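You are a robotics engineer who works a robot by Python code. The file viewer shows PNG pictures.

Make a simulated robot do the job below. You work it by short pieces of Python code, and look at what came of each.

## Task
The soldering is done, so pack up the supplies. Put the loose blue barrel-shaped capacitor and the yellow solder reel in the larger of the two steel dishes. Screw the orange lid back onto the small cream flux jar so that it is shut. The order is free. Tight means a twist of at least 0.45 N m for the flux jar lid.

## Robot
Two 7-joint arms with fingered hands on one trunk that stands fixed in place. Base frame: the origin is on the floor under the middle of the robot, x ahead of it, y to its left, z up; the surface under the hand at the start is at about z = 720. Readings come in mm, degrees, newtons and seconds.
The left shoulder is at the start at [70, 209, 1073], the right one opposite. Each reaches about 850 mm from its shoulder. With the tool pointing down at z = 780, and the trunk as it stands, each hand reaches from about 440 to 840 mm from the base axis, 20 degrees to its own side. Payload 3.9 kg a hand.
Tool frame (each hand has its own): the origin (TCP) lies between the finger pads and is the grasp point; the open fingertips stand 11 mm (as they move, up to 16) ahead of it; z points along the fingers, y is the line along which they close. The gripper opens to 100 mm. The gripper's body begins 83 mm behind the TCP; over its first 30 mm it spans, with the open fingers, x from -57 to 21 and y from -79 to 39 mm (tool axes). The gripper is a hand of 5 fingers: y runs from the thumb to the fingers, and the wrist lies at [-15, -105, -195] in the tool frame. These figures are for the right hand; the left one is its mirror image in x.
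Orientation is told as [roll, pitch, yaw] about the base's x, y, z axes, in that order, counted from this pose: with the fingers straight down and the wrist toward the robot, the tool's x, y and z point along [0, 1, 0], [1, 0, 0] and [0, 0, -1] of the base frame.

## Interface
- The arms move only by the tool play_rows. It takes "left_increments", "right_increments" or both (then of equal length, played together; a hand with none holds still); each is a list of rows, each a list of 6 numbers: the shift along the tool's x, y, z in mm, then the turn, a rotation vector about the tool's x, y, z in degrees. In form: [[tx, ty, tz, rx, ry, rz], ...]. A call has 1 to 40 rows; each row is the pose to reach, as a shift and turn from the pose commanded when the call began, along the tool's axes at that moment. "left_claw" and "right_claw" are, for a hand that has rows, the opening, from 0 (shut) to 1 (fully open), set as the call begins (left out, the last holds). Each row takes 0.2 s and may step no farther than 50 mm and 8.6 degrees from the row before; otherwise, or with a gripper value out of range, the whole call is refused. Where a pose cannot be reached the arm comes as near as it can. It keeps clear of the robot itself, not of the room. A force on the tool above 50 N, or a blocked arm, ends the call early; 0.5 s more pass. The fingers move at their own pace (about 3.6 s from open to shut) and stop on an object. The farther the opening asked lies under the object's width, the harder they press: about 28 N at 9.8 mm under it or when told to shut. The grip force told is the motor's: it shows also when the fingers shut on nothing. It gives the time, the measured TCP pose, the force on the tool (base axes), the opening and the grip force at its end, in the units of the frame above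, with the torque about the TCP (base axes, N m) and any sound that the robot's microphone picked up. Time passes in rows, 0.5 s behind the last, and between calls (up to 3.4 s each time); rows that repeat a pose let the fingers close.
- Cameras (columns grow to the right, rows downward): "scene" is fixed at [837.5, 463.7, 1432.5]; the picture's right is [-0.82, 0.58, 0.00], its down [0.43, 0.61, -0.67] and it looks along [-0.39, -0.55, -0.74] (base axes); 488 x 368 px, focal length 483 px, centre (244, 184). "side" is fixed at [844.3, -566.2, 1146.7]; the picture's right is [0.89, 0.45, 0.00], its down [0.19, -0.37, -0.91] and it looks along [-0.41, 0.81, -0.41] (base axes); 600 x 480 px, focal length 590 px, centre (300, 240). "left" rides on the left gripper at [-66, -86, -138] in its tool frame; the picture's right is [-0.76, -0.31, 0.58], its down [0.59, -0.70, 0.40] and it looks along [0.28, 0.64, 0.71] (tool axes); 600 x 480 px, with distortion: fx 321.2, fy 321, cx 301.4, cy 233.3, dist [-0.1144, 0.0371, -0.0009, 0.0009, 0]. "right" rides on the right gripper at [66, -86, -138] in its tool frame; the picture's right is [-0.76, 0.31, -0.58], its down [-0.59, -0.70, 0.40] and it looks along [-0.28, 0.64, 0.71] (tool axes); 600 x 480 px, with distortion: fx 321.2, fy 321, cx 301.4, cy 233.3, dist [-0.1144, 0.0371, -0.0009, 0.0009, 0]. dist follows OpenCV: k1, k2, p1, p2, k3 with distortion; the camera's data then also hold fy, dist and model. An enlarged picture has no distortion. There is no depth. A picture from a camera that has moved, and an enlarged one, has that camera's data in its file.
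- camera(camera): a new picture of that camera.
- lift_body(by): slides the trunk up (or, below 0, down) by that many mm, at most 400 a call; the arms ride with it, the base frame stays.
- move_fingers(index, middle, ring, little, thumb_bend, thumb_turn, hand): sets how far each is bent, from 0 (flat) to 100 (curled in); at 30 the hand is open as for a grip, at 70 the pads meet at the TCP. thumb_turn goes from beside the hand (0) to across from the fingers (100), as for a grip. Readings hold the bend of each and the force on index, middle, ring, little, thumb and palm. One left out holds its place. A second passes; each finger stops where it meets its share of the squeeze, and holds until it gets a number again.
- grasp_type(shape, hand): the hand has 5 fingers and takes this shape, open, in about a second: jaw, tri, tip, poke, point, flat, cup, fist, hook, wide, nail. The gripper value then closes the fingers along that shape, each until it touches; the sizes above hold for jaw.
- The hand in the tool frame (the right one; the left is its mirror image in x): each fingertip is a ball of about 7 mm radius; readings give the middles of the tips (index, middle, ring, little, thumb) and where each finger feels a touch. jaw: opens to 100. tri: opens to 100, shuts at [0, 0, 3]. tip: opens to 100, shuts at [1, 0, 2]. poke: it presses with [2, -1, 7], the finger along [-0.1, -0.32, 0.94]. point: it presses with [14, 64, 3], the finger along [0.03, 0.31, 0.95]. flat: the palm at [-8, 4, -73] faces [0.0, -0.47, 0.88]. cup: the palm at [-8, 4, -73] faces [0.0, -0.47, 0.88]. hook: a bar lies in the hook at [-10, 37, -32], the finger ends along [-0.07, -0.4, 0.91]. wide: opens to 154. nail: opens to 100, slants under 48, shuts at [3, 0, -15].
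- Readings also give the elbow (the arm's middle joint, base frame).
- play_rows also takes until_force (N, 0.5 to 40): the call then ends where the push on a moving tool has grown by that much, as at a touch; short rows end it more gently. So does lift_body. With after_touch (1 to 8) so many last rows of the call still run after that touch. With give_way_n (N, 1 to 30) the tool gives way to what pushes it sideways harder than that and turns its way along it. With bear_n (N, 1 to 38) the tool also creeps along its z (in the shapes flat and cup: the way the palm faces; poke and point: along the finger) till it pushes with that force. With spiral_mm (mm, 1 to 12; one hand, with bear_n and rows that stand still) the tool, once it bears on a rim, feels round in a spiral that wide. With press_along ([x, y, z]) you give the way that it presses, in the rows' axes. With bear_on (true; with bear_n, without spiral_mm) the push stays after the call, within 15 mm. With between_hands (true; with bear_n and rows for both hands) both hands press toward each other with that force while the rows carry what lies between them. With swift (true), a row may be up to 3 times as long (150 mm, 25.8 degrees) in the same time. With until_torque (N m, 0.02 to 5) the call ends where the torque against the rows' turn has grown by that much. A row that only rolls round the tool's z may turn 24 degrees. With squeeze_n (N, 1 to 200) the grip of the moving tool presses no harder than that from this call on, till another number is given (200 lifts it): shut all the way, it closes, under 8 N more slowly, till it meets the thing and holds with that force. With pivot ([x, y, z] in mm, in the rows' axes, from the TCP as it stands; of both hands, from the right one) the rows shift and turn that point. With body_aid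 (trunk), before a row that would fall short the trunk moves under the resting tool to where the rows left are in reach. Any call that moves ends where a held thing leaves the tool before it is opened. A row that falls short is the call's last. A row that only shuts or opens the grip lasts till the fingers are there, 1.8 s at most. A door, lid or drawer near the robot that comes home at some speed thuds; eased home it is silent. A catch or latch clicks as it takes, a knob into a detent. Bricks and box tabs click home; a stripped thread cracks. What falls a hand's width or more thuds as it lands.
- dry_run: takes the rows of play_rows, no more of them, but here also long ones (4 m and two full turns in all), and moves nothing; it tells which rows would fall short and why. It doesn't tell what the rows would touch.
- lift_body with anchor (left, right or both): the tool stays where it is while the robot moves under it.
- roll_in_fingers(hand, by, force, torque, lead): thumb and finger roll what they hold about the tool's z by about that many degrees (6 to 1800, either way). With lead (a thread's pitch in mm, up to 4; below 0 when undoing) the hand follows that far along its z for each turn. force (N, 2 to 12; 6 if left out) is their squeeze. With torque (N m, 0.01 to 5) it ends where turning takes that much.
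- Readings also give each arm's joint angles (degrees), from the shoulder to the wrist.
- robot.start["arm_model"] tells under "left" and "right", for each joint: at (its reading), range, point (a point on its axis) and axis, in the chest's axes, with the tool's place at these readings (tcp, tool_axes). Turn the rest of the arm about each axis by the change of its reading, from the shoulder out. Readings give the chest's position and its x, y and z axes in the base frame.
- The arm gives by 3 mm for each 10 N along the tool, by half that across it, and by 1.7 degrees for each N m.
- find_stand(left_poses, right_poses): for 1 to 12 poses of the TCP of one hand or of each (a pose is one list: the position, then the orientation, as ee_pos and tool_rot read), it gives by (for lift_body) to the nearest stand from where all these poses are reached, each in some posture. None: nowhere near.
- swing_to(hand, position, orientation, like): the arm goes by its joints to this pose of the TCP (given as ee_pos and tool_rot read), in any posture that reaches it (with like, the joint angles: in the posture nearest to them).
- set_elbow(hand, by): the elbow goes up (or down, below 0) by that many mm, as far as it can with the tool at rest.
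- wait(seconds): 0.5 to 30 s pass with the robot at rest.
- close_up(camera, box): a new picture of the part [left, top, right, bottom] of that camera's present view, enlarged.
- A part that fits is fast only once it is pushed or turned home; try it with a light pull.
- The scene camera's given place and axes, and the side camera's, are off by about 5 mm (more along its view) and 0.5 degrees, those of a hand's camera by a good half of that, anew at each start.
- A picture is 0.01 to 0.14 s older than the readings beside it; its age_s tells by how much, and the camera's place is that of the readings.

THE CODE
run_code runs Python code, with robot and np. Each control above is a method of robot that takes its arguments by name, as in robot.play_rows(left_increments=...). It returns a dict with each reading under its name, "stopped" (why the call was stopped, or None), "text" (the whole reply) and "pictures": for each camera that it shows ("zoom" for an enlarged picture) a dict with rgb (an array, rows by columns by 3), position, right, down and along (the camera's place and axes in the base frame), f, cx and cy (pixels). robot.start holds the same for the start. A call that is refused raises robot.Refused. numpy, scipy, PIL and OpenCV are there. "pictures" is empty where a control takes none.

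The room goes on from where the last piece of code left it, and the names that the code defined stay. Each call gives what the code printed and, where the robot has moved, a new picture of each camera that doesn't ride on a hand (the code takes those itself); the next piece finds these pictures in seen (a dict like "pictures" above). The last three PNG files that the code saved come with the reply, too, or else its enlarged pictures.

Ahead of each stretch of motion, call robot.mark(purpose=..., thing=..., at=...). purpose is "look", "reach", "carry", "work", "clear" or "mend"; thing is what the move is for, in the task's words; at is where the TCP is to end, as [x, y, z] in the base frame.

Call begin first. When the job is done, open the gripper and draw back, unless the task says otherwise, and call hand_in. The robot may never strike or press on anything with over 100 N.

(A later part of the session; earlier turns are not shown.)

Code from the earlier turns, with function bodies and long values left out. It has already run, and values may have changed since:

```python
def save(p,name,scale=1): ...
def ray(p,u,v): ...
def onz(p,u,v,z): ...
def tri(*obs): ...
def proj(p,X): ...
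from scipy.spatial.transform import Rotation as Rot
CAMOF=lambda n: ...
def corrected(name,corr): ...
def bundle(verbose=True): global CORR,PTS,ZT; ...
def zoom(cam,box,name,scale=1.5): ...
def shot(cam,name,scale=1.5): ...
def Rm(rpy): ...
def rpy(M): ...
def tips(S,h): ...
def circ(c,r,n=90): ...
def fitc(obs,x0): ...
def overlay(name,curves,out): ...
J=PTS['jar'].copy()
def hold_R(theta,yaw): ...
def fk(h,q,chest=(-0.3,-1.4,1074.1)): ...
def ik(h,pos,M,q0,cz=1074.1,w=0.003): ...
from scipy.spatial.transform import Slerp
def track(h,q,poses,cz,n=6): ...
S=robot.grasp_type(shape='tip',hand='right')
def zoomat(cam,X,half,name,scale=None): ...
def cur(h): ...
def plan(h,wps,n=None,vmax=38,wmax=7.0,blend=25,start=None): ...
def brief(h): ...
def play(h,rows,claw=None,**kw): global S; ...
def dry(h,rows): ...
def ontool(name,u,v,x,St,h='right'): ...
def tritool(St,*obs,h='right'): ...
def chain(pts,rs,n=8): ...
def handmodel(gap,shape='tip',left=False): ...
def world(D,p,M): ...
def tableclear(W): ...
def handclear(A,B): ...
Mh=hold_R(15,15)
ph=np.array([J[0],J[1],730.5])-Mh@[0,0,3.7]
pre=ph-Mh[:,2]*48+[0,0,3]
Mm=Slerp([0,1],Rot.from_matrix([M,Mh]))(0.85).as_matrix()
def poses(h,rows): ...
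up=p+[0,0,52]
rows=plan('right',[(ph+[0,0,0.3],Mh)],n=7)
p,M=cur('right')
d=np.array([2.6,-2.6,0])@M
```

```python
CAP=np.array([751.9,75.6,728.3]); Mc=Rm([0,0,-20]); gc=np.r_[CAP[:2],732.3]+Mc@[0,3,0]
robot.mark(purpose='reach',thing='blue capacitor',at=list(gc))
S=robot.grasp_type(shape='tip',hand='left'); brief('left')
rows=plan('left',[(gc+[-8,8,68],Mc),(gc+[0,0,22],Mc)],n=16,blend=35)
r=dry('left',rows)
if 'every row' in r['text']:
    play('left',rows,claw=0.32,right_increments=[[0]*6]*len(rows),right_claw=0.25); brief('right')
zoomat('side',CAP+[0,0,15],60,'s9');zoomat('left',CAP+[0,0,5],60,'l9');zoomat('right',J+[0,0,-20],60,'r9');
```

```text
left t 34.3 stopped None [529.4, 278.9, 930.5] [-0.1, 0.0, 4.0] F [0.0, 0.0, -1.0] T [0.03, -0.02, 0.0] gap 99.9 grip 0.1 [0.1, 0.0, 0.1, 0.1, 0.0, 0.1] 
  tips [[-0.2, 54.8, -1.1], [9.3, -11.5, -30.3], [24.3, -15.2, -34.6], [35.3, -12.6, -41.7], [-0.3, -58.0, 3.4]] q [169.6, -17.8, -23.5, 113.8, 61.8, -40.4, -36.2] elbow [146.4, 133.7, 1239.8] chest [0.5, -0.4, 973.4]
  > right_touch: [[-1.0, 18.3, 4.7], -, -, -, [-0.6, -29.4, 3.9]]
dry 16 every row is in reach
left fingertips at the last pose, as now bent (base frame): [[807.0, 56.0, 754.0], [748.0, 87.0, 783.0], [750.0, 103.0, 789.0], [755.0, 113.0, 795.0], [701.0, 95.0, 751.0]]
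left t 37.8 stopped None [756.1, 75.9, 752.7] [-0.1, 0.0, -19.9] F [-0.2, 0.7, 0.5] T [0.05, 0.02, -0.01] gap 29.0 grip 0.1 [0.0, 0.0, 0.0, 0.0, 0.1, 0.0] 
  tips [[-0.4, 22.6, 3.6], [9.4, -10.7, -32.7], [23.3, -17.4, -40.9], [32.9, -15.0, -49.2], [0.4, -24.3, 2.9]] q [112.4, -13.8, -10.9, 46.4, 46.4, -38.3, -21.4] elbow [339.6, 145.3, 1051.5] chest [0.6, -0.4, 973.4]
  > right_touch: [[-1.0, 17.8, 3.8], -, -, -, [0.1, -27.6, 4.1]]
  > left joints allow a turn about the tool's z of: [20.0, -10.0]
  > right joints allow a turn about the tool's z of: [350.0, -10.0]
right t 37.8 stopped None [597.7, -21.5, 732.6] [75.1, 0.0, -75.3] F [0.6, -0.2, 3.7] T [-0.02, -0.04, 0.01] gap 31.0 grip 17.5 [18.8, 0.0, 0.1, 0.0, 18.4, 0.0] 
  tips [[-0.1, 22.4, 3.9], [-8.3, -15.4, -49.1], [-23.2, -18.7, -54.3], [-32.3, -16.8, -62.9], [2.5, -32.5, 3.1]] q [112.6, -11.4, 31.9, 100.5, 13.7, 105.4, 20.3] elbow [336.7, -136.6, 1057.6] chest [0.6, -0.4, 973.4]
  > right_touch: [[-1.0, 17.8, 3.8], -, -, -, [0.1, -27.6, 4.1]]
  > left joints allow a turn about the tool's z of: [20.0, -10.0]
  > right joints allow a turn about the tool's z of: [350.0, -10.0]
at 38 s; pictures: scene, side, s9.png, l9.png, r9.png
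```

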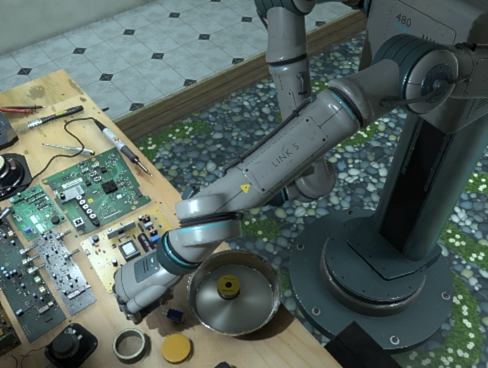

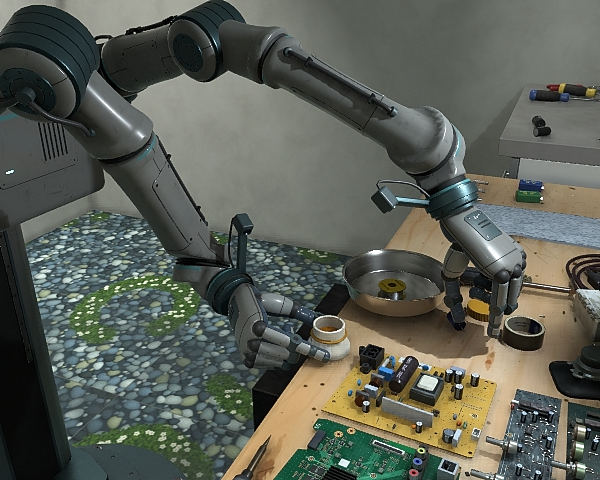

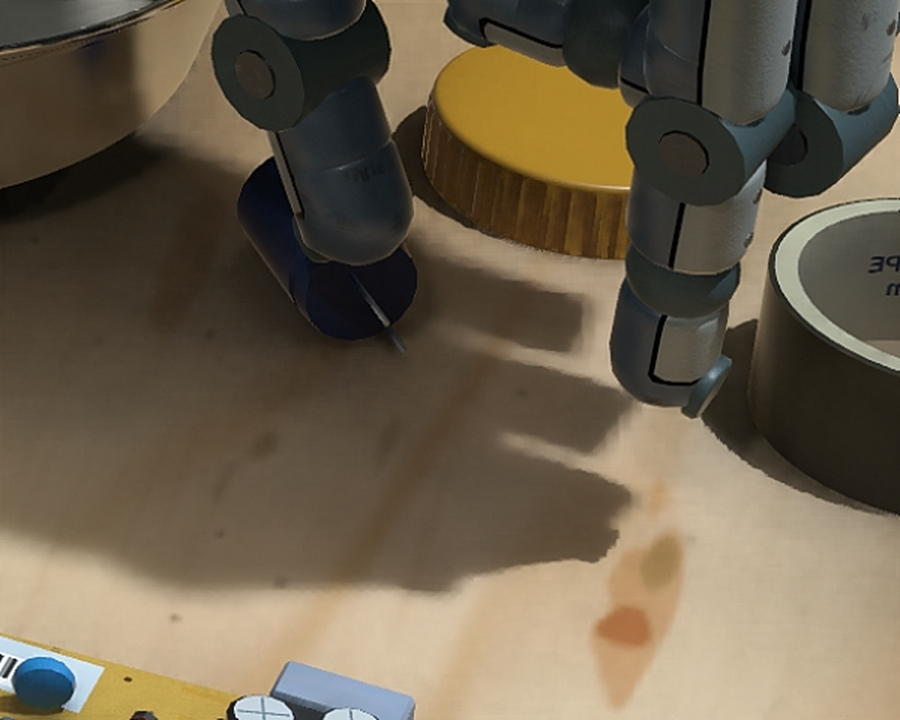

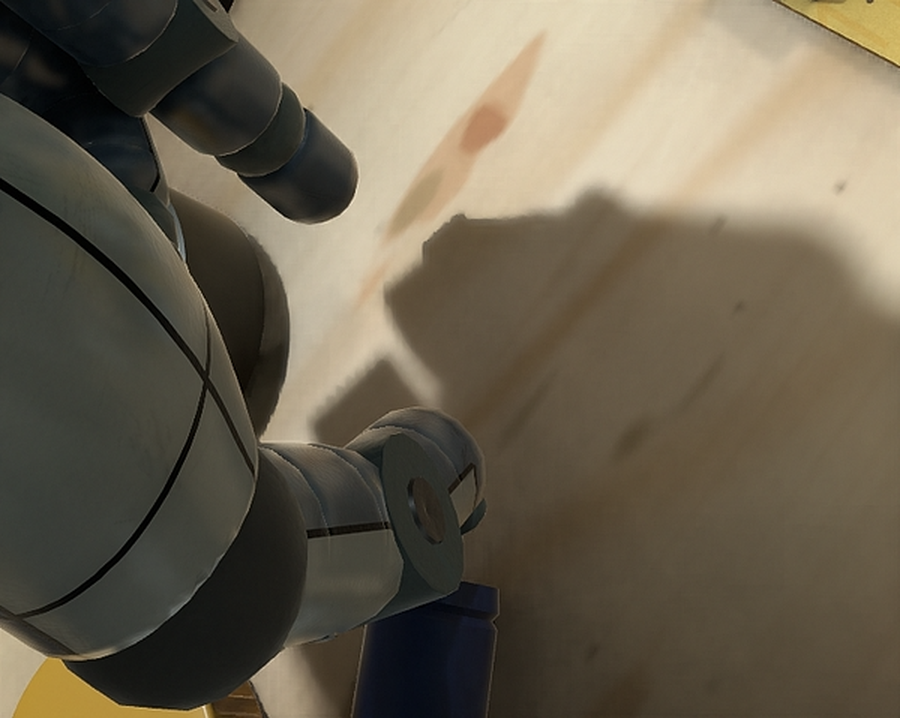

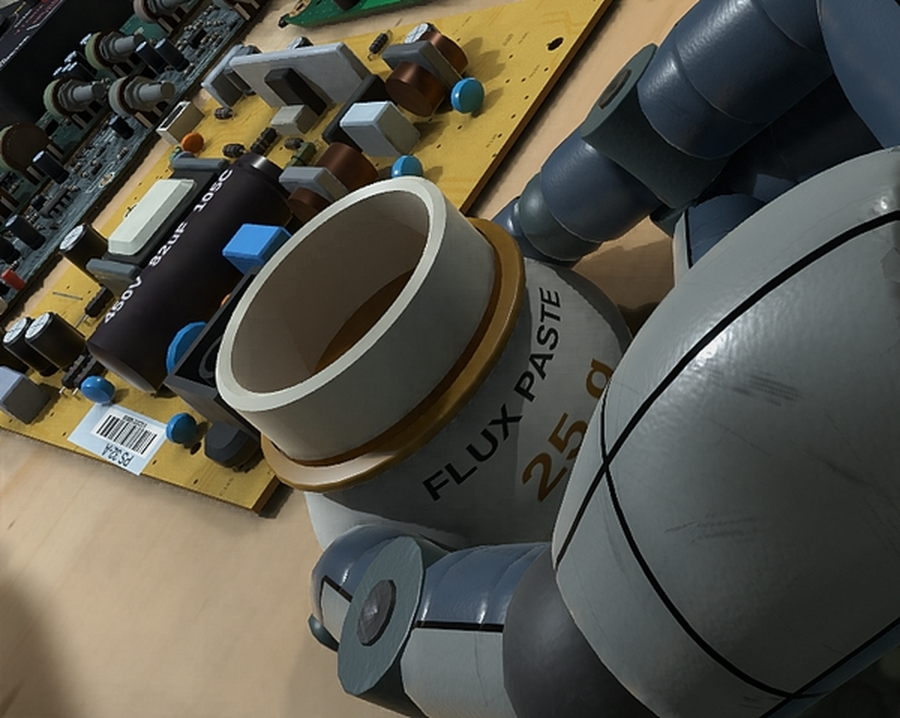

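```python
S9=S
print(onz('l9',486,127,720),PTS['Tk2'])
C2=np.array([725,110,728.3])
zoomat('side',C2,50,'s10');zoomat('scene',C2,60,'c10');zoomat('left',C2,60,'l10');
```

```text
[780.06739534  47.94200075 720.        ] [777.2620796   48.50940342 720.01132188]
at 38 s; pictures: s10.png, c10.png, l10.png
```

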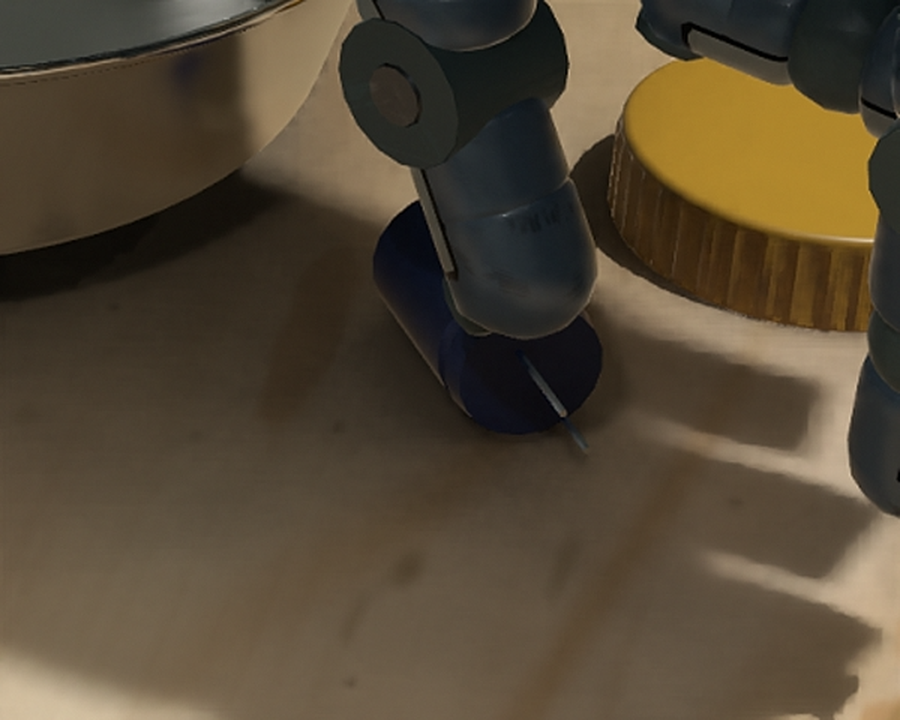

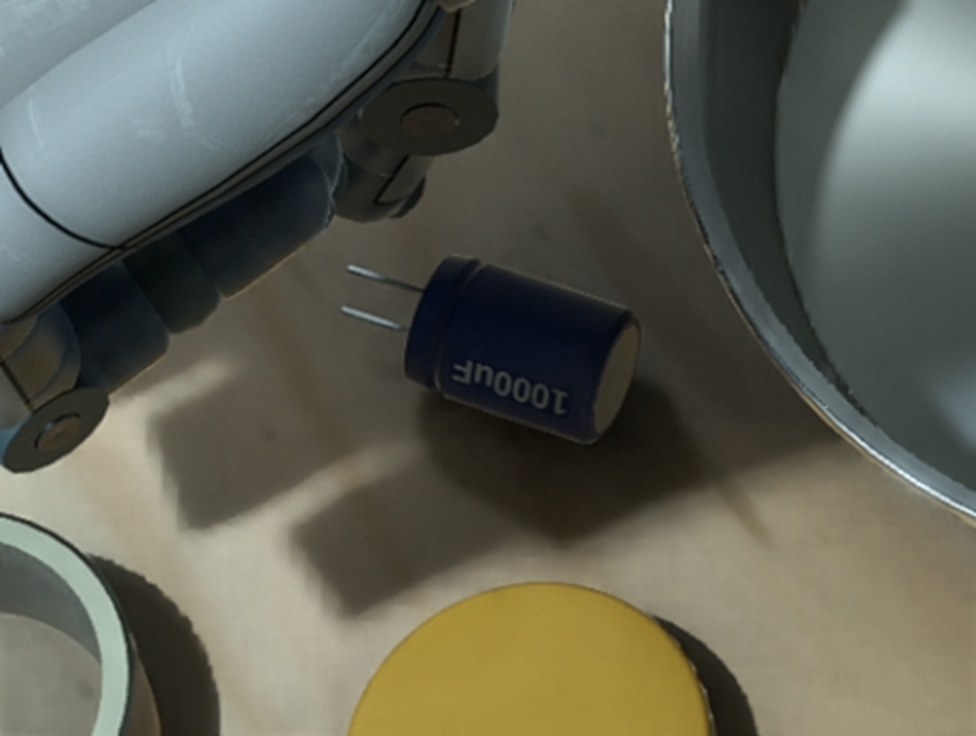

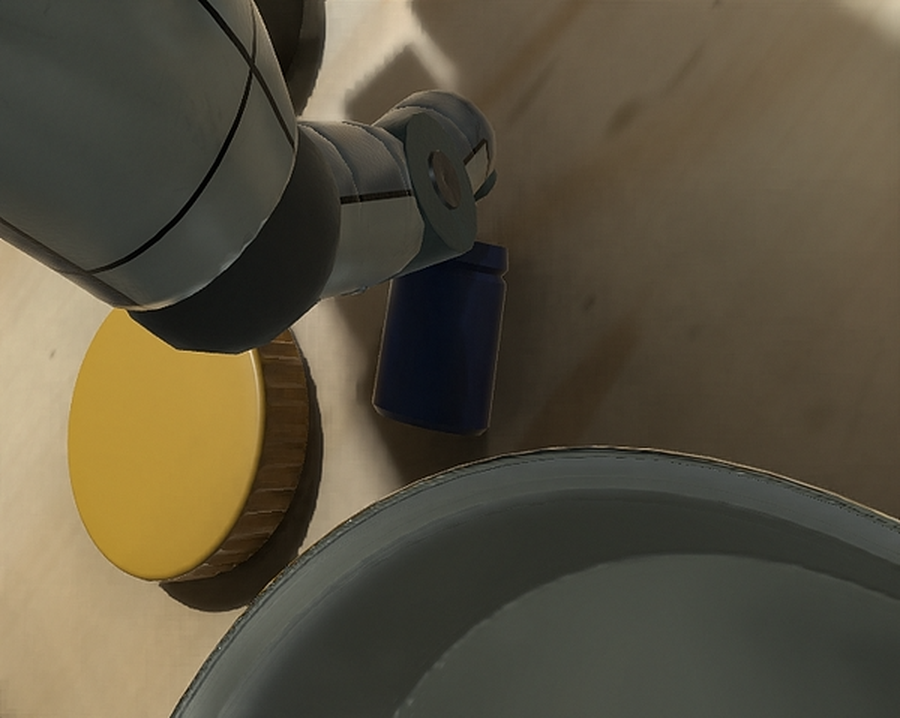

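```python
print('leads',tri(('s10',564,413),('c10',348,268)),tri(('s10',586,448),('c10',342,309)),tri(('s10',564,413),('c10',342,309)),tri(('s10',586,448),('c10',348,268)))
print('face',onz('s10',529,366,728.4),onz('s9',356,284,728.4),'end',onz('c10',617,377,728.4))
a1=(onz('c10',482,262,728.4)+onz('c10',440,395,728.4))/2; a2=(onz('c10',626,308,728.4)+onz('c10',586,443,728.4))/2
print(a1,a2,np.degrees(np.arctan2(*(a2-a1)[[1,0]])))
b1=(onz('l10',389,290,728.4)+onz('l10',506,290,728.4))/2; b2=(onz('l10',373,400,728.4)+onz('l10',490,425,728.4))/2
print(b1,b2,np.degrees(np.arctan2(*(b2-b1)[[1,0]])))
overlay('c10',[circ(PTS['lid'],22),circ([631.1,138.4,761.2],75),circ([805.5,113.3,740.7],24.1)]+[x[None] for x in tips(S,'left')],'o1.png')
overlay('s9',[circ(PTS['lid'],22),circ([631.1,138.4,761.2],75),circ([805.5,113.3,740.7],24.1)]+[x[None] for x in tips(S,'left')],'o2.png')
```

```text
leads (array([736.8,  87.6, 730.9]), [0.1, 0.1]) (array([739.3,  89.5, 726. ]), [0.0, 0.0]) (array([738. ,  90.7, 728.7]), [1.7, 1.7]) (array([738.1,  86.4, 728.3]), [1.7, 1.7])
face [730.74653146  98.93219222 728.4       ] [730.1896678   99.28924151 728.4       ] end [716.05826022 118.59671743 728.4       ]
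[728.67993798 101.62668845 728.4       ] [717.02489732 117.5826398  728.4       ] 126.14629779694945
[729.79981935 105.34544954 728.4       ] [720.02100456 118.78995373 728.4       ] 126.03014271264877
at 38 s; pictures: o1.png, o2.png
```

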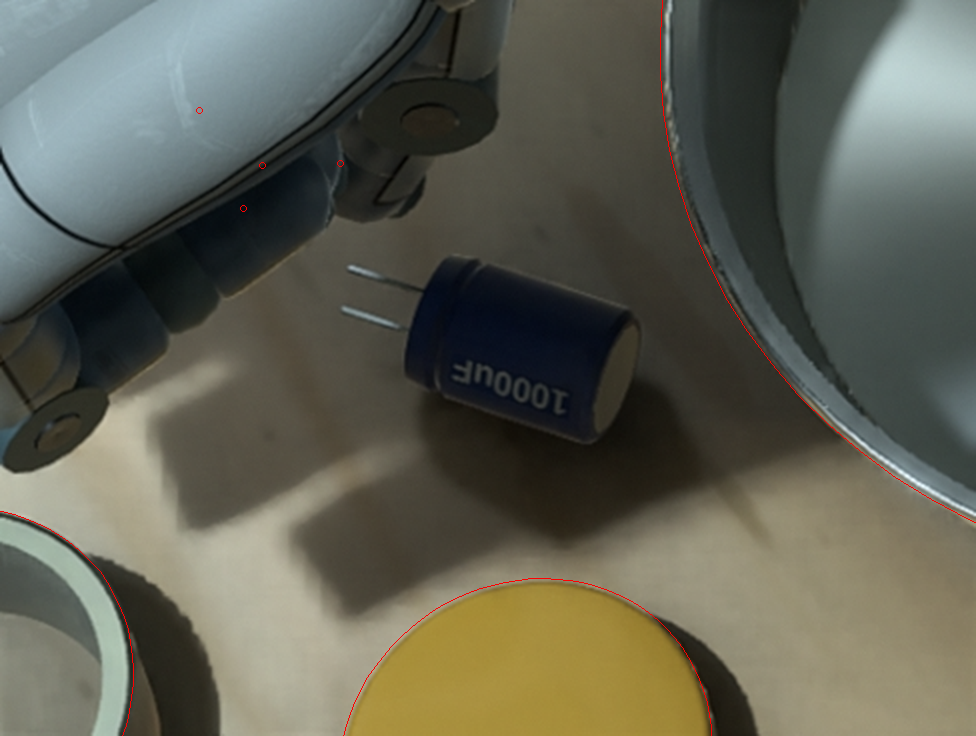

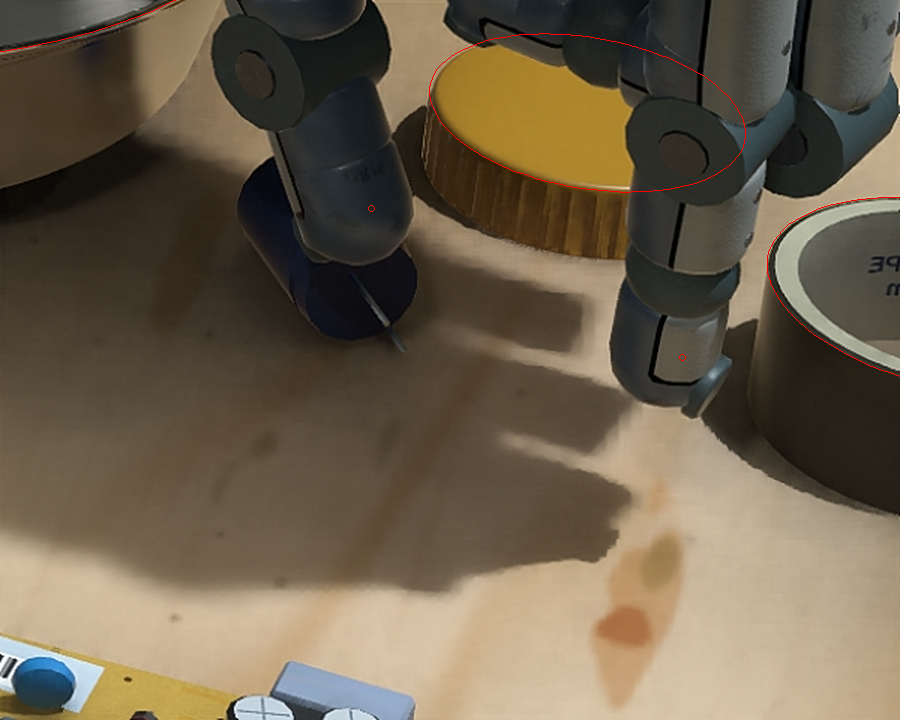

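```python
OFFL=np.array([2.5,-0.2,0])
CAP=np.array([723.3,108.9,728.4]); ax=np.array([np.cos(np.radians(126)),np.sin(np.radians(126)),0])
print('thumb IP at gap32',ontool('s9',254,73,-9,S9,'left'),'idx PIP',ontool('s9',683,153,-15,S9,'left'))
def handsmall(gap):
    D=handmodel(54,'tip',True); f=(54-gap)/2; y=gap/2+7
    D['idx']=np.array(chain([(0,y,3.8),(-3,33-.75*f,-10),(-6.6,33-.3*f,-34),(-13,27,-78)],[7,7.5,10,10]))
    D['thumb']=np.array(chain([(0,-y-1,2.9),(0,-43.3-.6*f*-1,-17),(-2,-47+.2*f,-52),(-5,-45,-85)],[8,11,10,15]))
    return D
def dishclear(W):
    best=(1e9,)
    prof=np.array([(75,761),(73,757),(71,750),(69,742),(66,733)])
    for k,v in W.items():
        r=np.hypot(v[:,0]-631.1,v[:,1]-138.4)
        d=(np.hypot(r[:,None]-prof[:,0],v[:,2:3]-prof[:,1])-v[:,3:4]).min()
        if d<best[0]: best=(round(float(d),1),k)
    return best
def cylclear(W,c,R_,zt):
    v=np.concatenate(list(W.values())); dr=np.hypot(v[:,0]-c[0],v[:,1]-c[1])-R_; dz=v[:,2]-zt
    return round(float((np.where((dr>0)&(dz>0),np.hypot(dr,dz),np.maximum(dr,dz))-v[:,3]).min()),1)
q0=np.array(S['left_joint angles'])
for yw in (36,42,48):
    for tilt in (0,6,12):
        Mc=Rm([0,0,yw])@Rot.from_euler('y',tilt,degrees=True).as_matrix()
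        gc=CAP-ax*3.5+Mc@[0,3,-3.3]+[0,0,0.5]
        W=world(handsmall(32),gc,Mc); q,e=ik('left',gc+OFFL,Mc,q0,973.4)
        print(yw,tilt,dishclear(W),cylclear(W,PTS['lid'],22,731),min(tableclear(W).values()),(gc+Mc@[15,-105,-195]).round(0),q.round(0),round(e,1),handclear(W,world(handmodel(45),*cur('right'))))
```

```text
thumb IP at gap32 [ -9.  -38.6 -15.8] idx PIP [-15.   25.6 -34.5]
36 0 (-1.6, 'ring') 5.4 1.3 [634.  58. 927.] [114. -22. -10.  52.  -6. -47.  80.] 0.0 (113.2, 'thumb', 'thumb')
36 6 (1.5, 'ring') 5.4 1.3 [646.  41. 928.] [109. -22. -11.  43.  -5. -58.  81.] 0.0 (113.2, 'thumb', 'thumb')
36 12 (4.4, 'ring') 5.3 1.3 [658.  25. 926.] [101. -22. -16.  28.   0. -72.  81.] 0.0 (113.2, 'thumb', 'thumb')
42 0 (-1.9, 'ring') 3.5 1.3 [640.  49. 927.] [112. -22. -10.  48.  -6. -54.  88.] 0.0 (113.5, 'thumb', 'thumb')
42 6 (1.4, 'ring') 3.5 1.3 [653.  33. 928.] [105. -22. -13.  36.  -2. -67.  88.] 0.0 (113.8, 'thumb', 'thumb')
42 12 (4.5, 'ring') 3.4 1.3 [667.  18. 926.] [ 91. -19. -19.  11.   5. -85.  88.] 2.0 (114.2, 'thumb', 'thumb')
48 0 (-2.3, 'ring') 1.9 1.3 [646.  40. 927.] [109. -22. -11.  43.  -4. -62.  95.] 0.0 (114.2, 'thumb', 'thumb')
48 6 (1.2, 'ring') 2.0 1.3 [661.  26. 928.] [ 99. -22. -19.  25.   6. -77.  94.] 0.0 (114.9, 'thumb', 'thumb')
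48 12 (4.7, 'ring') 1.9 1.3 [677.  12. 926.] [ 91. -20. -20.  11.   7. -88.  94.] 8.6 (115.4, 'thumb', 'thumb')
at 38 s; pictures: none, as the robot has not moved
```

```python
def handsmall(gap):
    D=handmodel(54,'tip',True); f=(54-gap)/2; y=gap/2+7
    D['idx']=np.array(chain([(0,y,3.8),(-3,33-.75*f,-10),(-6.6,33-.6*f,-34),(-13,27,-78)],[7,7.5,10,10]))
    D['thumb']=np.array(chain([(0,-y-1,2.9),(0,-43.3+.55*f,-17),(-1,-45+.4*f,-30),(-2,-47+.2*f,-52),(-5,-45,-85)],[8,11,9,11,15]))
    D['ring']=np.array(chain([(23.3,-17.4,-40.9),(24,-2,-36),(27,21,-34),(29,25,-78)],[7,7.5,10.5,10]))
    D['lit']=np.array(chain([(33,-15,-49),(36,-2,-46),(42,12,-44),(48,16,-79)],[7,7,10,10]))
    return D
Mc=Rm([0,0,36])@Rot.from_euler('y',8,degrees=True).as_matrix()
gc=CAP-ax*3+Mc@[0,3,-3.3]+[0,0,0.7]
W=world(handsmall(32),gc,Mc)
print(gc,{k:dishclear({k:v})[0] for k,v in W.items()})
p,M=cur('left')
above=gc+OFFL-Mc[:,2]*24
rows=plan('left',[((p+above)/2+[6,4,6],Slerp([0,1],Rot.from_matrix([M,Mc]))(0.7).as_matrix()),(above,Mc)],n=12,blend=60)
for pp,MM in poses('left',rows):
    W=world(handsmall(32),pp-OFFL,MM); print(pp.round(0),rpy(MM).round(0),dishclear(W),min(tableclear(W).values()))
a=np.array(rows); print(np.linalg.norm(np.diff(a[:,3:],axis=0),axis=1).max())
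dry('left',rows+[plan('left',[(gc+OFFL,Mc)],n=2)[-1]])
```

```text
[727.7603596  107.86474654 732.36788463] {'idx': 40.7, 'thumb': 4.0, 'mid': 9.7, 'ring': 6.8, 'lit': 13.4, 'palm': 49.0, 'cam': 125.4}
[756.  76. 753.] [  0.   0. -19.] (15.9, 'thumb') 22.0
[755.  78. 754.] [  0.   0. -16.] (15.6, 'thumb') 22.6
[755.  80. 754.] [  1.   1. -11.] (15.3, 'thumb') 23.4
[754.  83. 756.] [ 2.  1. -5.] (15.5, 'thumb') 24.5
[753.  86. 757.] [3. 1. 1.] (16.0, 'thumb') 25.7
[752.  89. 758.] [4. 1. 8.] (17.0, 'thumb') 27.0
[750.  93. 759.] [ 5.  1. 15.] (17.6, 'thumb') 28.1
[747.  96. 759.] [ 6.  1. 22.] (16.2, 'thumb') 28.2
[741. 100. 758.] [ 7.  1. 27.] (12.8, 'thumb') 27.3
[737. 102. 757.] [ 7.  0. 32.] (9.5, 'thumb') 26.3
[733. 104. 756.] [ 8.  0. 35.] (7.2, 'thumb') 25.6
[732. 105. 756.] [ 8.  0. 36.] (6.4, 'thumb') 25.3
6.989649633565333
dry 13 every row is in reach
left fingertips at the last pose, as now bent (base frame): [[748.0, 121.0, 729.0], [718.0, 104.0, 767.0], [705.0, 112.0, 777.0], [702.0, 119.0, 786.0], [710.0, 93.0, 730.0]]
at 38 s; pictures: scene, side
```

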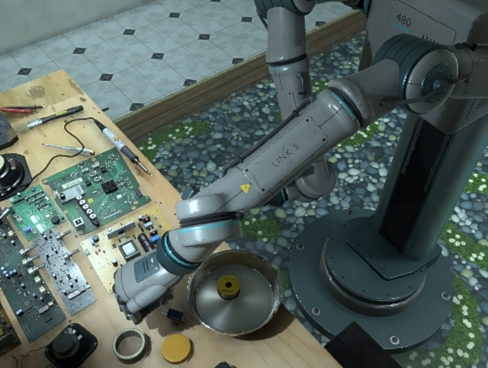

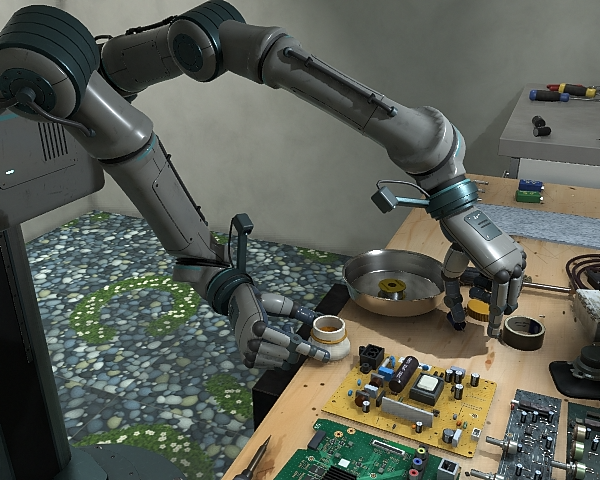

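```python
rows=plan('left',[((p+above)/2+[6,4,12],Slerp([0,1],Rot.from_matrix([M,Mc]))(0.65).as_matrix()),(above,Mc)],n=15,blend=60)
robot.mark(purpose='reach',thing='blue capacitor',at=list(gc+OFFL))
play('left',rows); print(above)
zoomat('side',CAP+[0,0,15],60,'s11');zoomat('left',CAP+[0,0,5],60,'l11');zoomat('scene',CAP+[0,0,15],70,'c11')
cl=[np.array([CAP-ax*12.3,CAP+ax*12.3])]+[(x-OFFL)[None] for x in tips(S,'left')[[0,4]]]
overlay('s11',cl,'o1.png');overlay('l11',cl,'o2.png');overlay('c11',cl,'o3.png')
```

```text
left t 42.8 stopped None [731.6, 103.6, 759.0] [8.1, -0.2, 35.9] F [0.1, 0.7, -0.5] T [-0.01, -0.01, -0.01] gap 29.0 grip 0.1 [0.0, 0.1, 0.1, 0.0, 0.1, 0.0] 
  tips [[-0.4, 22.6, 3.6], [9.4, -10.7, -32.7], [23.3, -17.4, -40.9], [32.9, -15.0, -49.2], [0.4, -24.3, 2.9]] q [107.5, -8.8, 24.9, 38.2, -41.5, -74.8, 93.5] elbow [346.6, 152.7, 1032.0] chest [0.3, -0.4, 973.6]
  > right_touch: [[-0.5, 18.6, 3.7], -, -, -, [-0.1, -27.9, 3.5]]
  > left joints allow a turn about the tool's z of: [80.0, -10.0]
[732.22365311 104.96250485 756.13431828]
at 43 s; pictures: scene, side, o1.png, o2.png, o3.png
```

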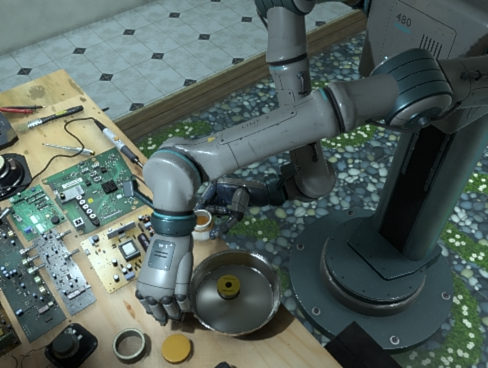

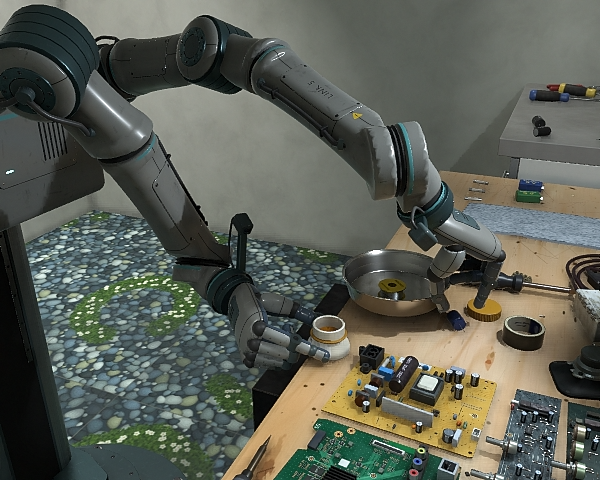

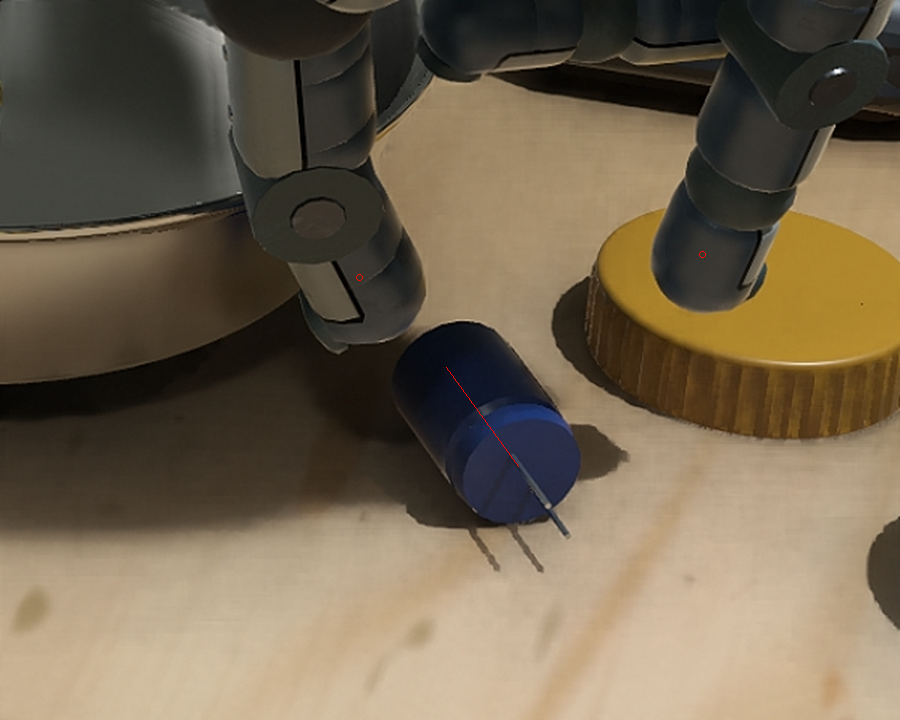

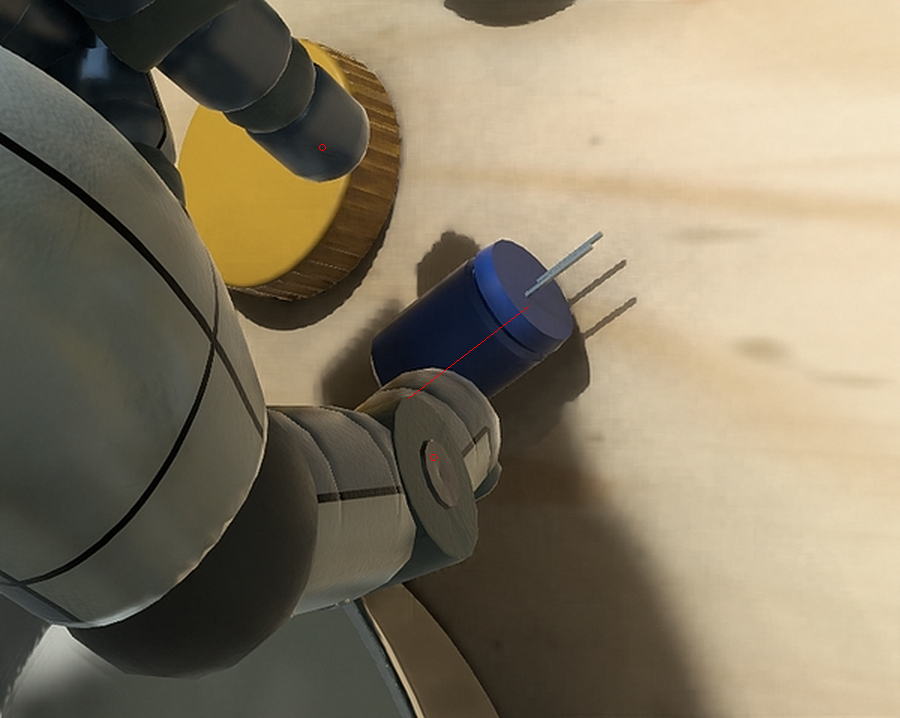

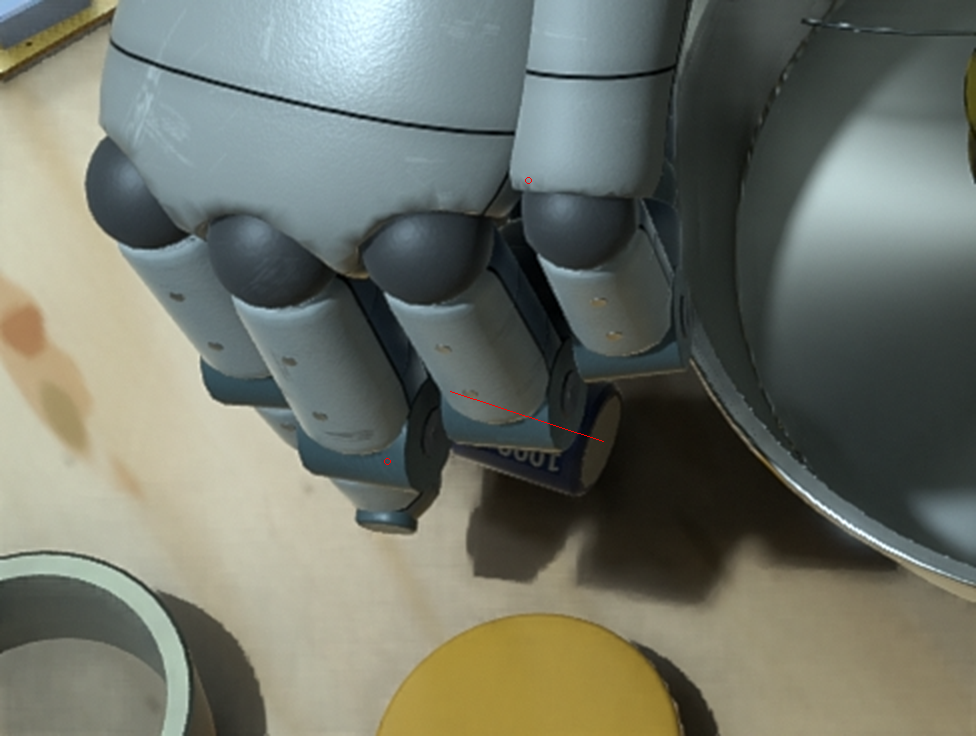

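```python
rows=plan('left',[(gc+OFFL+[0,0,0.5],Mc)],n=6)
play('left',rows,until_force=5); print(gc+OFFL)
zoomat('side',CAP+[0,0,15],60,'s12');zoomat('left',CAP+[0,0,5],60,'l12');
```

```text
left t 44.6 stopped None [731.2, 109.3, 732.0] [8.0, -0.1, 35.9] F [-0.2, -0.3, 2.1] T [-0.06, 0.03, -0.02] gap 29.8 grip 0.0 [0.0, 0.0, 0.1, 0.0, 2.3, 0.0] 
  tips [[-0.4, 22.6, 3.6], [9.4, -10.7, -32.7], [23.3, -17.4, -40.9], [32.9, -15.0, -49.2], [0.4, -24.3, 2.9]] q [105.7, -8.7, 23.2, 39.2, -42.7, -71.6, 94.2] elbow [352.8, 152.6, 1022.2] chest [-1.1, -0.2, 972.4]
  > left_touch: [-, -, -, -, [-3.3, -27.4, 12.1]]
  > right_touch: [[-1.0, 17.3, 4.0], -, -, -, [-0.3, -27.7, 4.6]]
  > left joints allow a turn about the tool's z of: [90.0, -10.0]
[730.2603596  107.66474654 732.36788463]
at 45 s; pictures: scene, side, s12.png, l12.png
```

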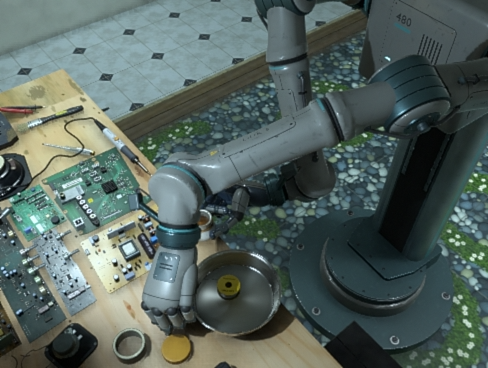

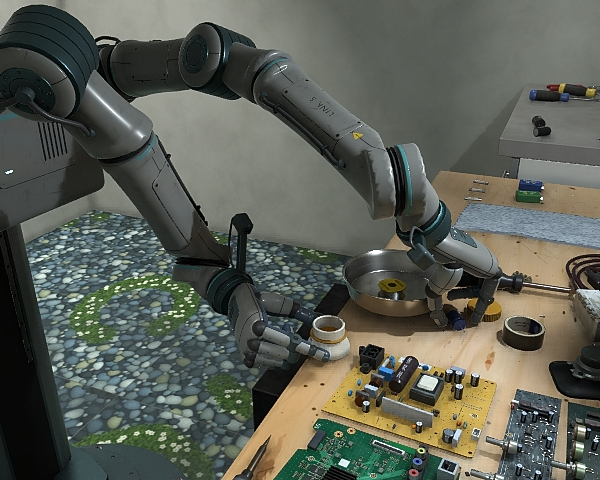

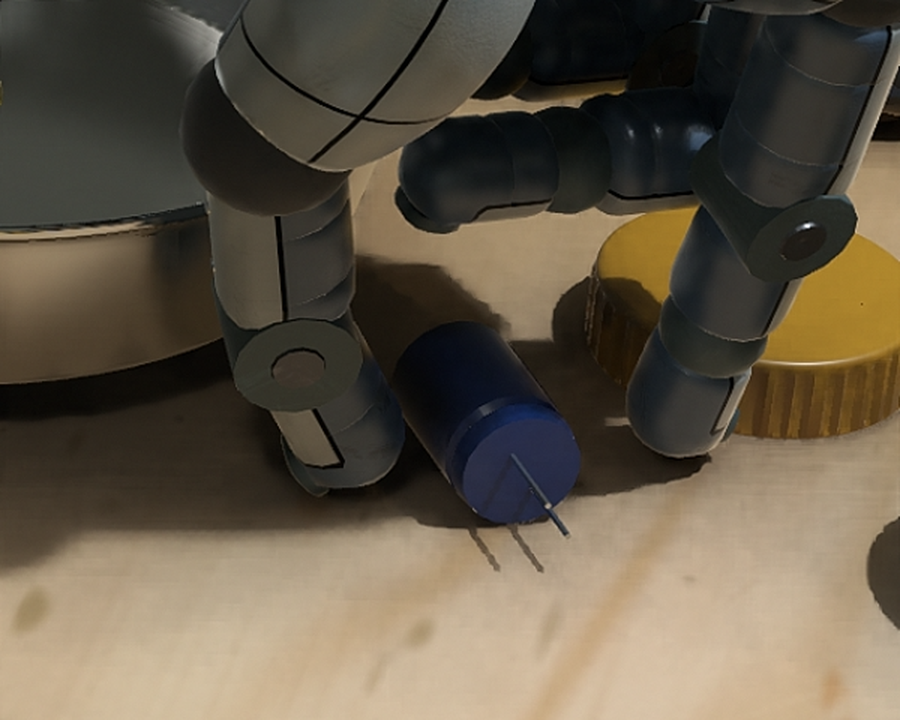

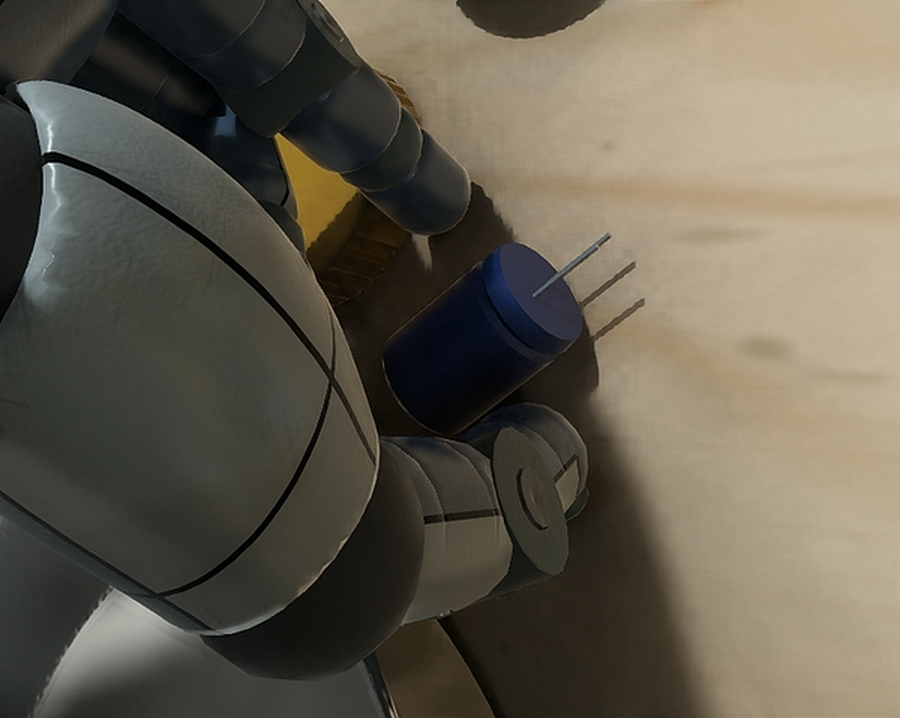

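```python
play('left',[[0,0,-1,0,0,0]]*4,claw=0.05,squeeze_n=9)
zoomat('side',CAP+[0,0,15],60,'s13');zoomat('left',CAP+[0,0,5],60,'l13');
```

```text
left t 45.9 stopped None [731.3, 108.9, 731.7] [8.1, -0.2, 35.9] F [0.7, -0.4, 0.3] T [0.0, -0.01, -0.02] gap 21.7 grip 3.6 [2.7, 0.0, 0.0, 0.1, 2.7, 0.0] 
  tips [[-0.9, 12.3, 3.5], [8.7, -15.8, -41.1], [22.7, -18.3, -46.7], [31.7, -17.7, -57.1], [0.0, -15.9, 2.4]] q [105.7, -8.8, 23.2, 39.1, -42.7, -71.7, 94.3] elbow [349.3, 150.8, 1025.2] chest [-0.9, -0.1, 972.3]
  > left_touch: [[-1.4, 7.6, 3.9], -, -, -, [-0.7, -9.8, 3.3]]
  > right_touch: [[-0.4, 17.3, 3.7], -, -, -, [0.1, -27.9, 4.6]]
  > left joints allow a turn about the tool's z of: [80.0, -10.0]
at 46 s; pictures: scene, side, s13.png, l13.png
```

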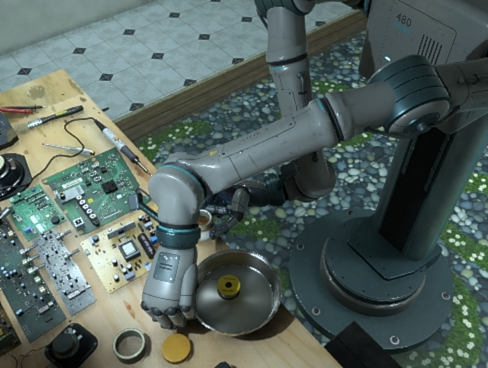

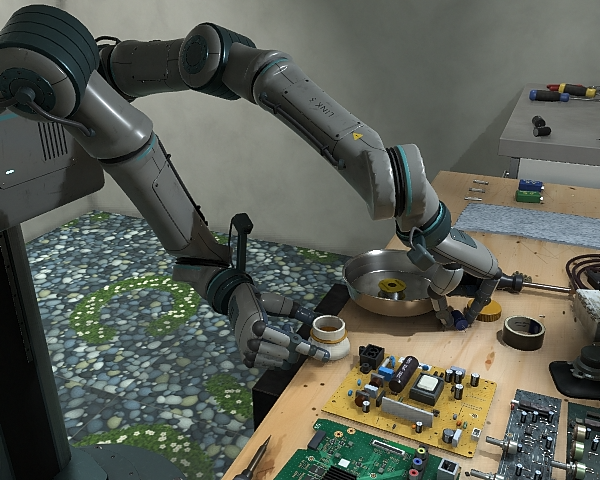

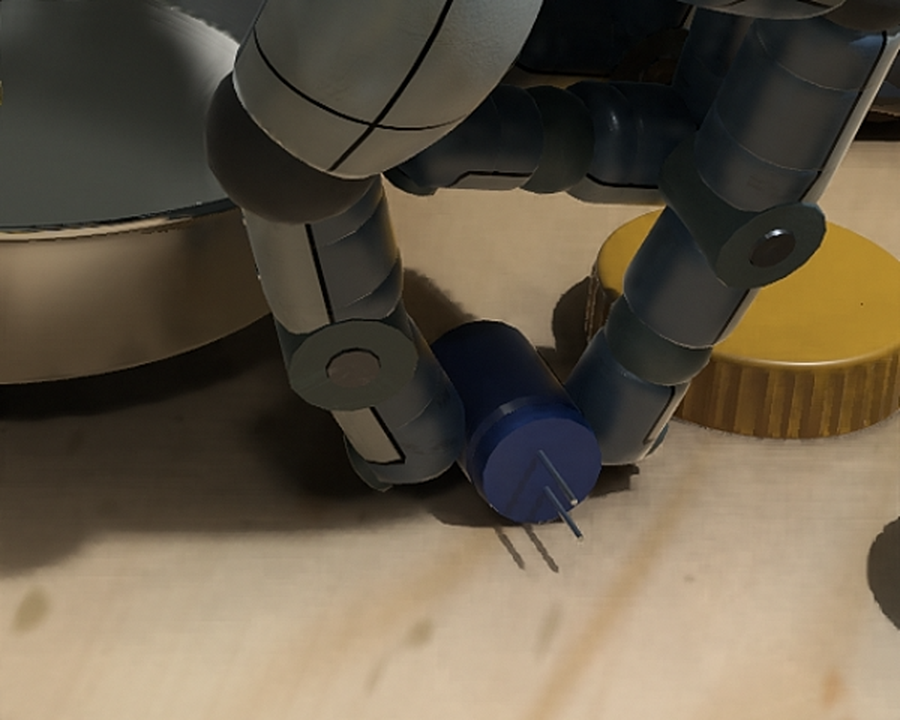

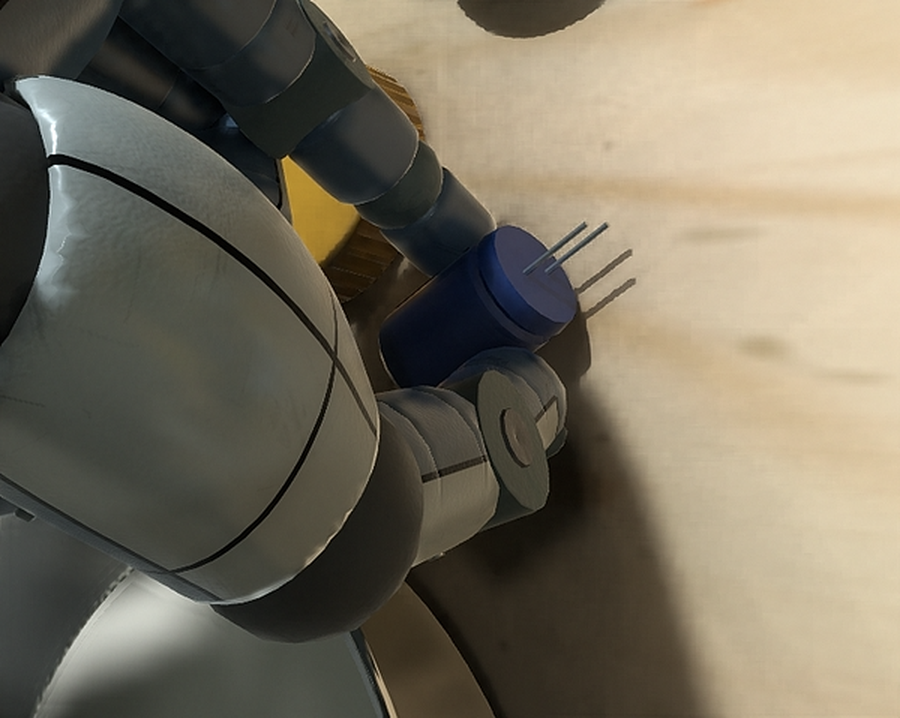

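```python
p,M=cur('left'); Md=Rm([0,0,0])@Rot.from_euler('y',8,degrees=True).as_matrix()
t=np.array([636,168,754.0])
rows=plan('left',[(p-M[:,2]*62,M),(t+[0,0,42],Md),(t,Md)],n=18,blend=28)
for pp,MM in poses('left',rows):
    W=world(handsmall(16),pp-OFFL,MM); print(pp.round(0),rpy(MM).round(0),dishclear(W),handclear(W,world(handmodel(45),*cur('right'))))
r=dry('left',rows)
if 'every row' in r['text']:
    robot.mark(purpose='carry',thing='blue capacitor',at=[636,168,744])
    play('left',rows)
    if S['stopped'] is None:
        M=cur('left')[1]
        play('left',[list(np.array([0,0,-z])@M)+[0,0,0] for z in (4,7,9,10.5,12)],until_force=3)
zoomat('scene',t,100,'c14');zoomat('left',t,70,'l14');zoomat('side',t,90,'s14');
```

```text
[732. 109. 734.] [ 8. -0. 36.] (4.8, 'thumb') (119.3, 'thumb', 'thumb')
[732. 108. 742.] [ 8. -0. 36.] (3.9, 'thumb') (121.3, 'thumb', 'thumb')
[733. 106. 754.] [ 8. -0. 36.] (7.3, 'thumb') (124.1, 'thumb', 'thumb')
[734. 105. 769.] [ 8. -0. 36.] (14.4, 'thumb') (129.0, 'thumb', 'thumb')
[734. 104. 784.] [ 8. -0. 35.] (22.2, 'thumb') (134.7, 'thumb', 'thumb')
[728. 107. 792.] [ 8. -0. 33.] (23.9, 'thumb') (135.9, 'thumb', 'thumb')
[716. 115. 794.] [ 8. -0. 29.] (21.7, 'thumb') (133.4, 'thumb', 'thumb')
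[704. 123. 794.] [ 8. -0. 24.] (23.7, 'idx') (132.2, 'thumb', 'thumb')
[691. 131. 794.] [ 8. -0. 20.] (22.8, 'idx') (133.1, 'thumb', 'thumb')
[679. 140. 795.] [ 8. -0. 15.] (26.8, 'idx') (136.0, 'thumb', 'thumb')
[666. 148. 795.] [ 8. -0. 11.] (33.0, 'idx') (129.3, 'cam', 'cam')
[654. 156. 795.] [ 8. -0.  7.] (39.0, 'idx') (115.8, 'cam', 'cam')
[644. 163. 795.] [ 8. -0.  3.] (42.0, 'idx') (105.9, 'cam', 'cam')
[638. 167. 788.] [ 8. -0.  1.] (39.2, 'idx') (96.6, 'cam', 'cam')
[636. 168. 776.] [ 8. -0.  0.] (33.8, 'idx') (86.6, 'cam', 'cam')
[636. 168. 764.] [8. 0. 0.] (28.5, 'thumb') (78.5, 'cam', 'cam')
[636. 168. 757.] [ 8. -0.  0.] (25.0, 'thumb') (73.5, 'cam', 'cam')
[636. 168. 754.] [ 8. -0.  0.] (23.9, 'thumb') (71.8, 'cam', 'cam')
dry 18 every row is in reach
left fingertips at the last pose, as now bent (base frame): [[648.0, 167.0, 751.0], [620.0, 171.0, 795.0], [617.0, 184.0, 804.0], [617.0, 191.0, 815.0], [619.0, 168.0, 752.0]]
left t 49.8 stopped None [635.7, 167.8, 754.4] [7.9, 0.3, 0.4] F [0.0, 0.4, -0.5] T [-0.01, -0.01, 0.0] gap 21.6 grip 3.6 [2.5, 0.1, 0.1, 0.0, 2.4, 0.1] 
  tips [[-0.9, 12.3, 3.5], [9.5, -15.9, -43.0], [22.8, -19.3, -49.9], [31.7, -18.2, -59.0], [0.0, -15.9, 2.4]] q [135.6, 13.5, 19.6, 95.6, -77.6, -32.3, 78.2] elbow [287.8, 264.8, 1158.0] chest [-0.8, -0.1, 972.7]
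  > left_touch: [[-1.1, 8.1, 3.0], -, -, -, [-0.1, -10.0, 2.8]]
  > right_touch: [[-0.7, 17.9, 4.4], -, -, -, [-1.3, -28.4, 4.1]]
  > left joints allow a turn about the tool's z of: [110.0, -110.0]
left t 51.4 stopped stopped in row 5 (left hand): the force on the tool changed by as much as was asked; the commanded pose now lies on the row's line, as far along as the tool got [633.3, 167.4, 746.3] [7.9, 0.2, 0.5] F [-0.2, -0.7, 1.4] T [-0.01, 0.0, -0.02] gap 12.3 grip 5.2 [4.5, 0.0, 0.0, 0.0, 5.2, 0.0] 
  tips [[-0.7, 12.3, 3.2], [8.8, -16.2, -44.7], [23.0, -18.9, -51.8], [32.2, -18.9, -61.1], [1.1, -16.7, 2.6]] q [134.7, 13.3, 19.6, 95.7, -79.9, -31.9, 80.4] elbow [288.4, 265.2, 1152.5] chest [-0.8, -0.2, 972.7]
  > left_touch: [[-1.2, 6.5, 3.5], -, -, -, [0.2, -11.1, 5.3]]
  > right_touch: [[-0.8, 18.4, 3.3], -, -, -, [-0.6, -27.7, 4.4]]
  > left joints allow a turn about the tool's z of: [110.0, -110.0]
  > stopped in row 5 (left hand): the force on the tool changed by as much as was asked; the commanded pose now lies on the row's line, as far along as the tool got
at 51 s; pictures: scene, side, c14.png, l14.png, s14.png
```

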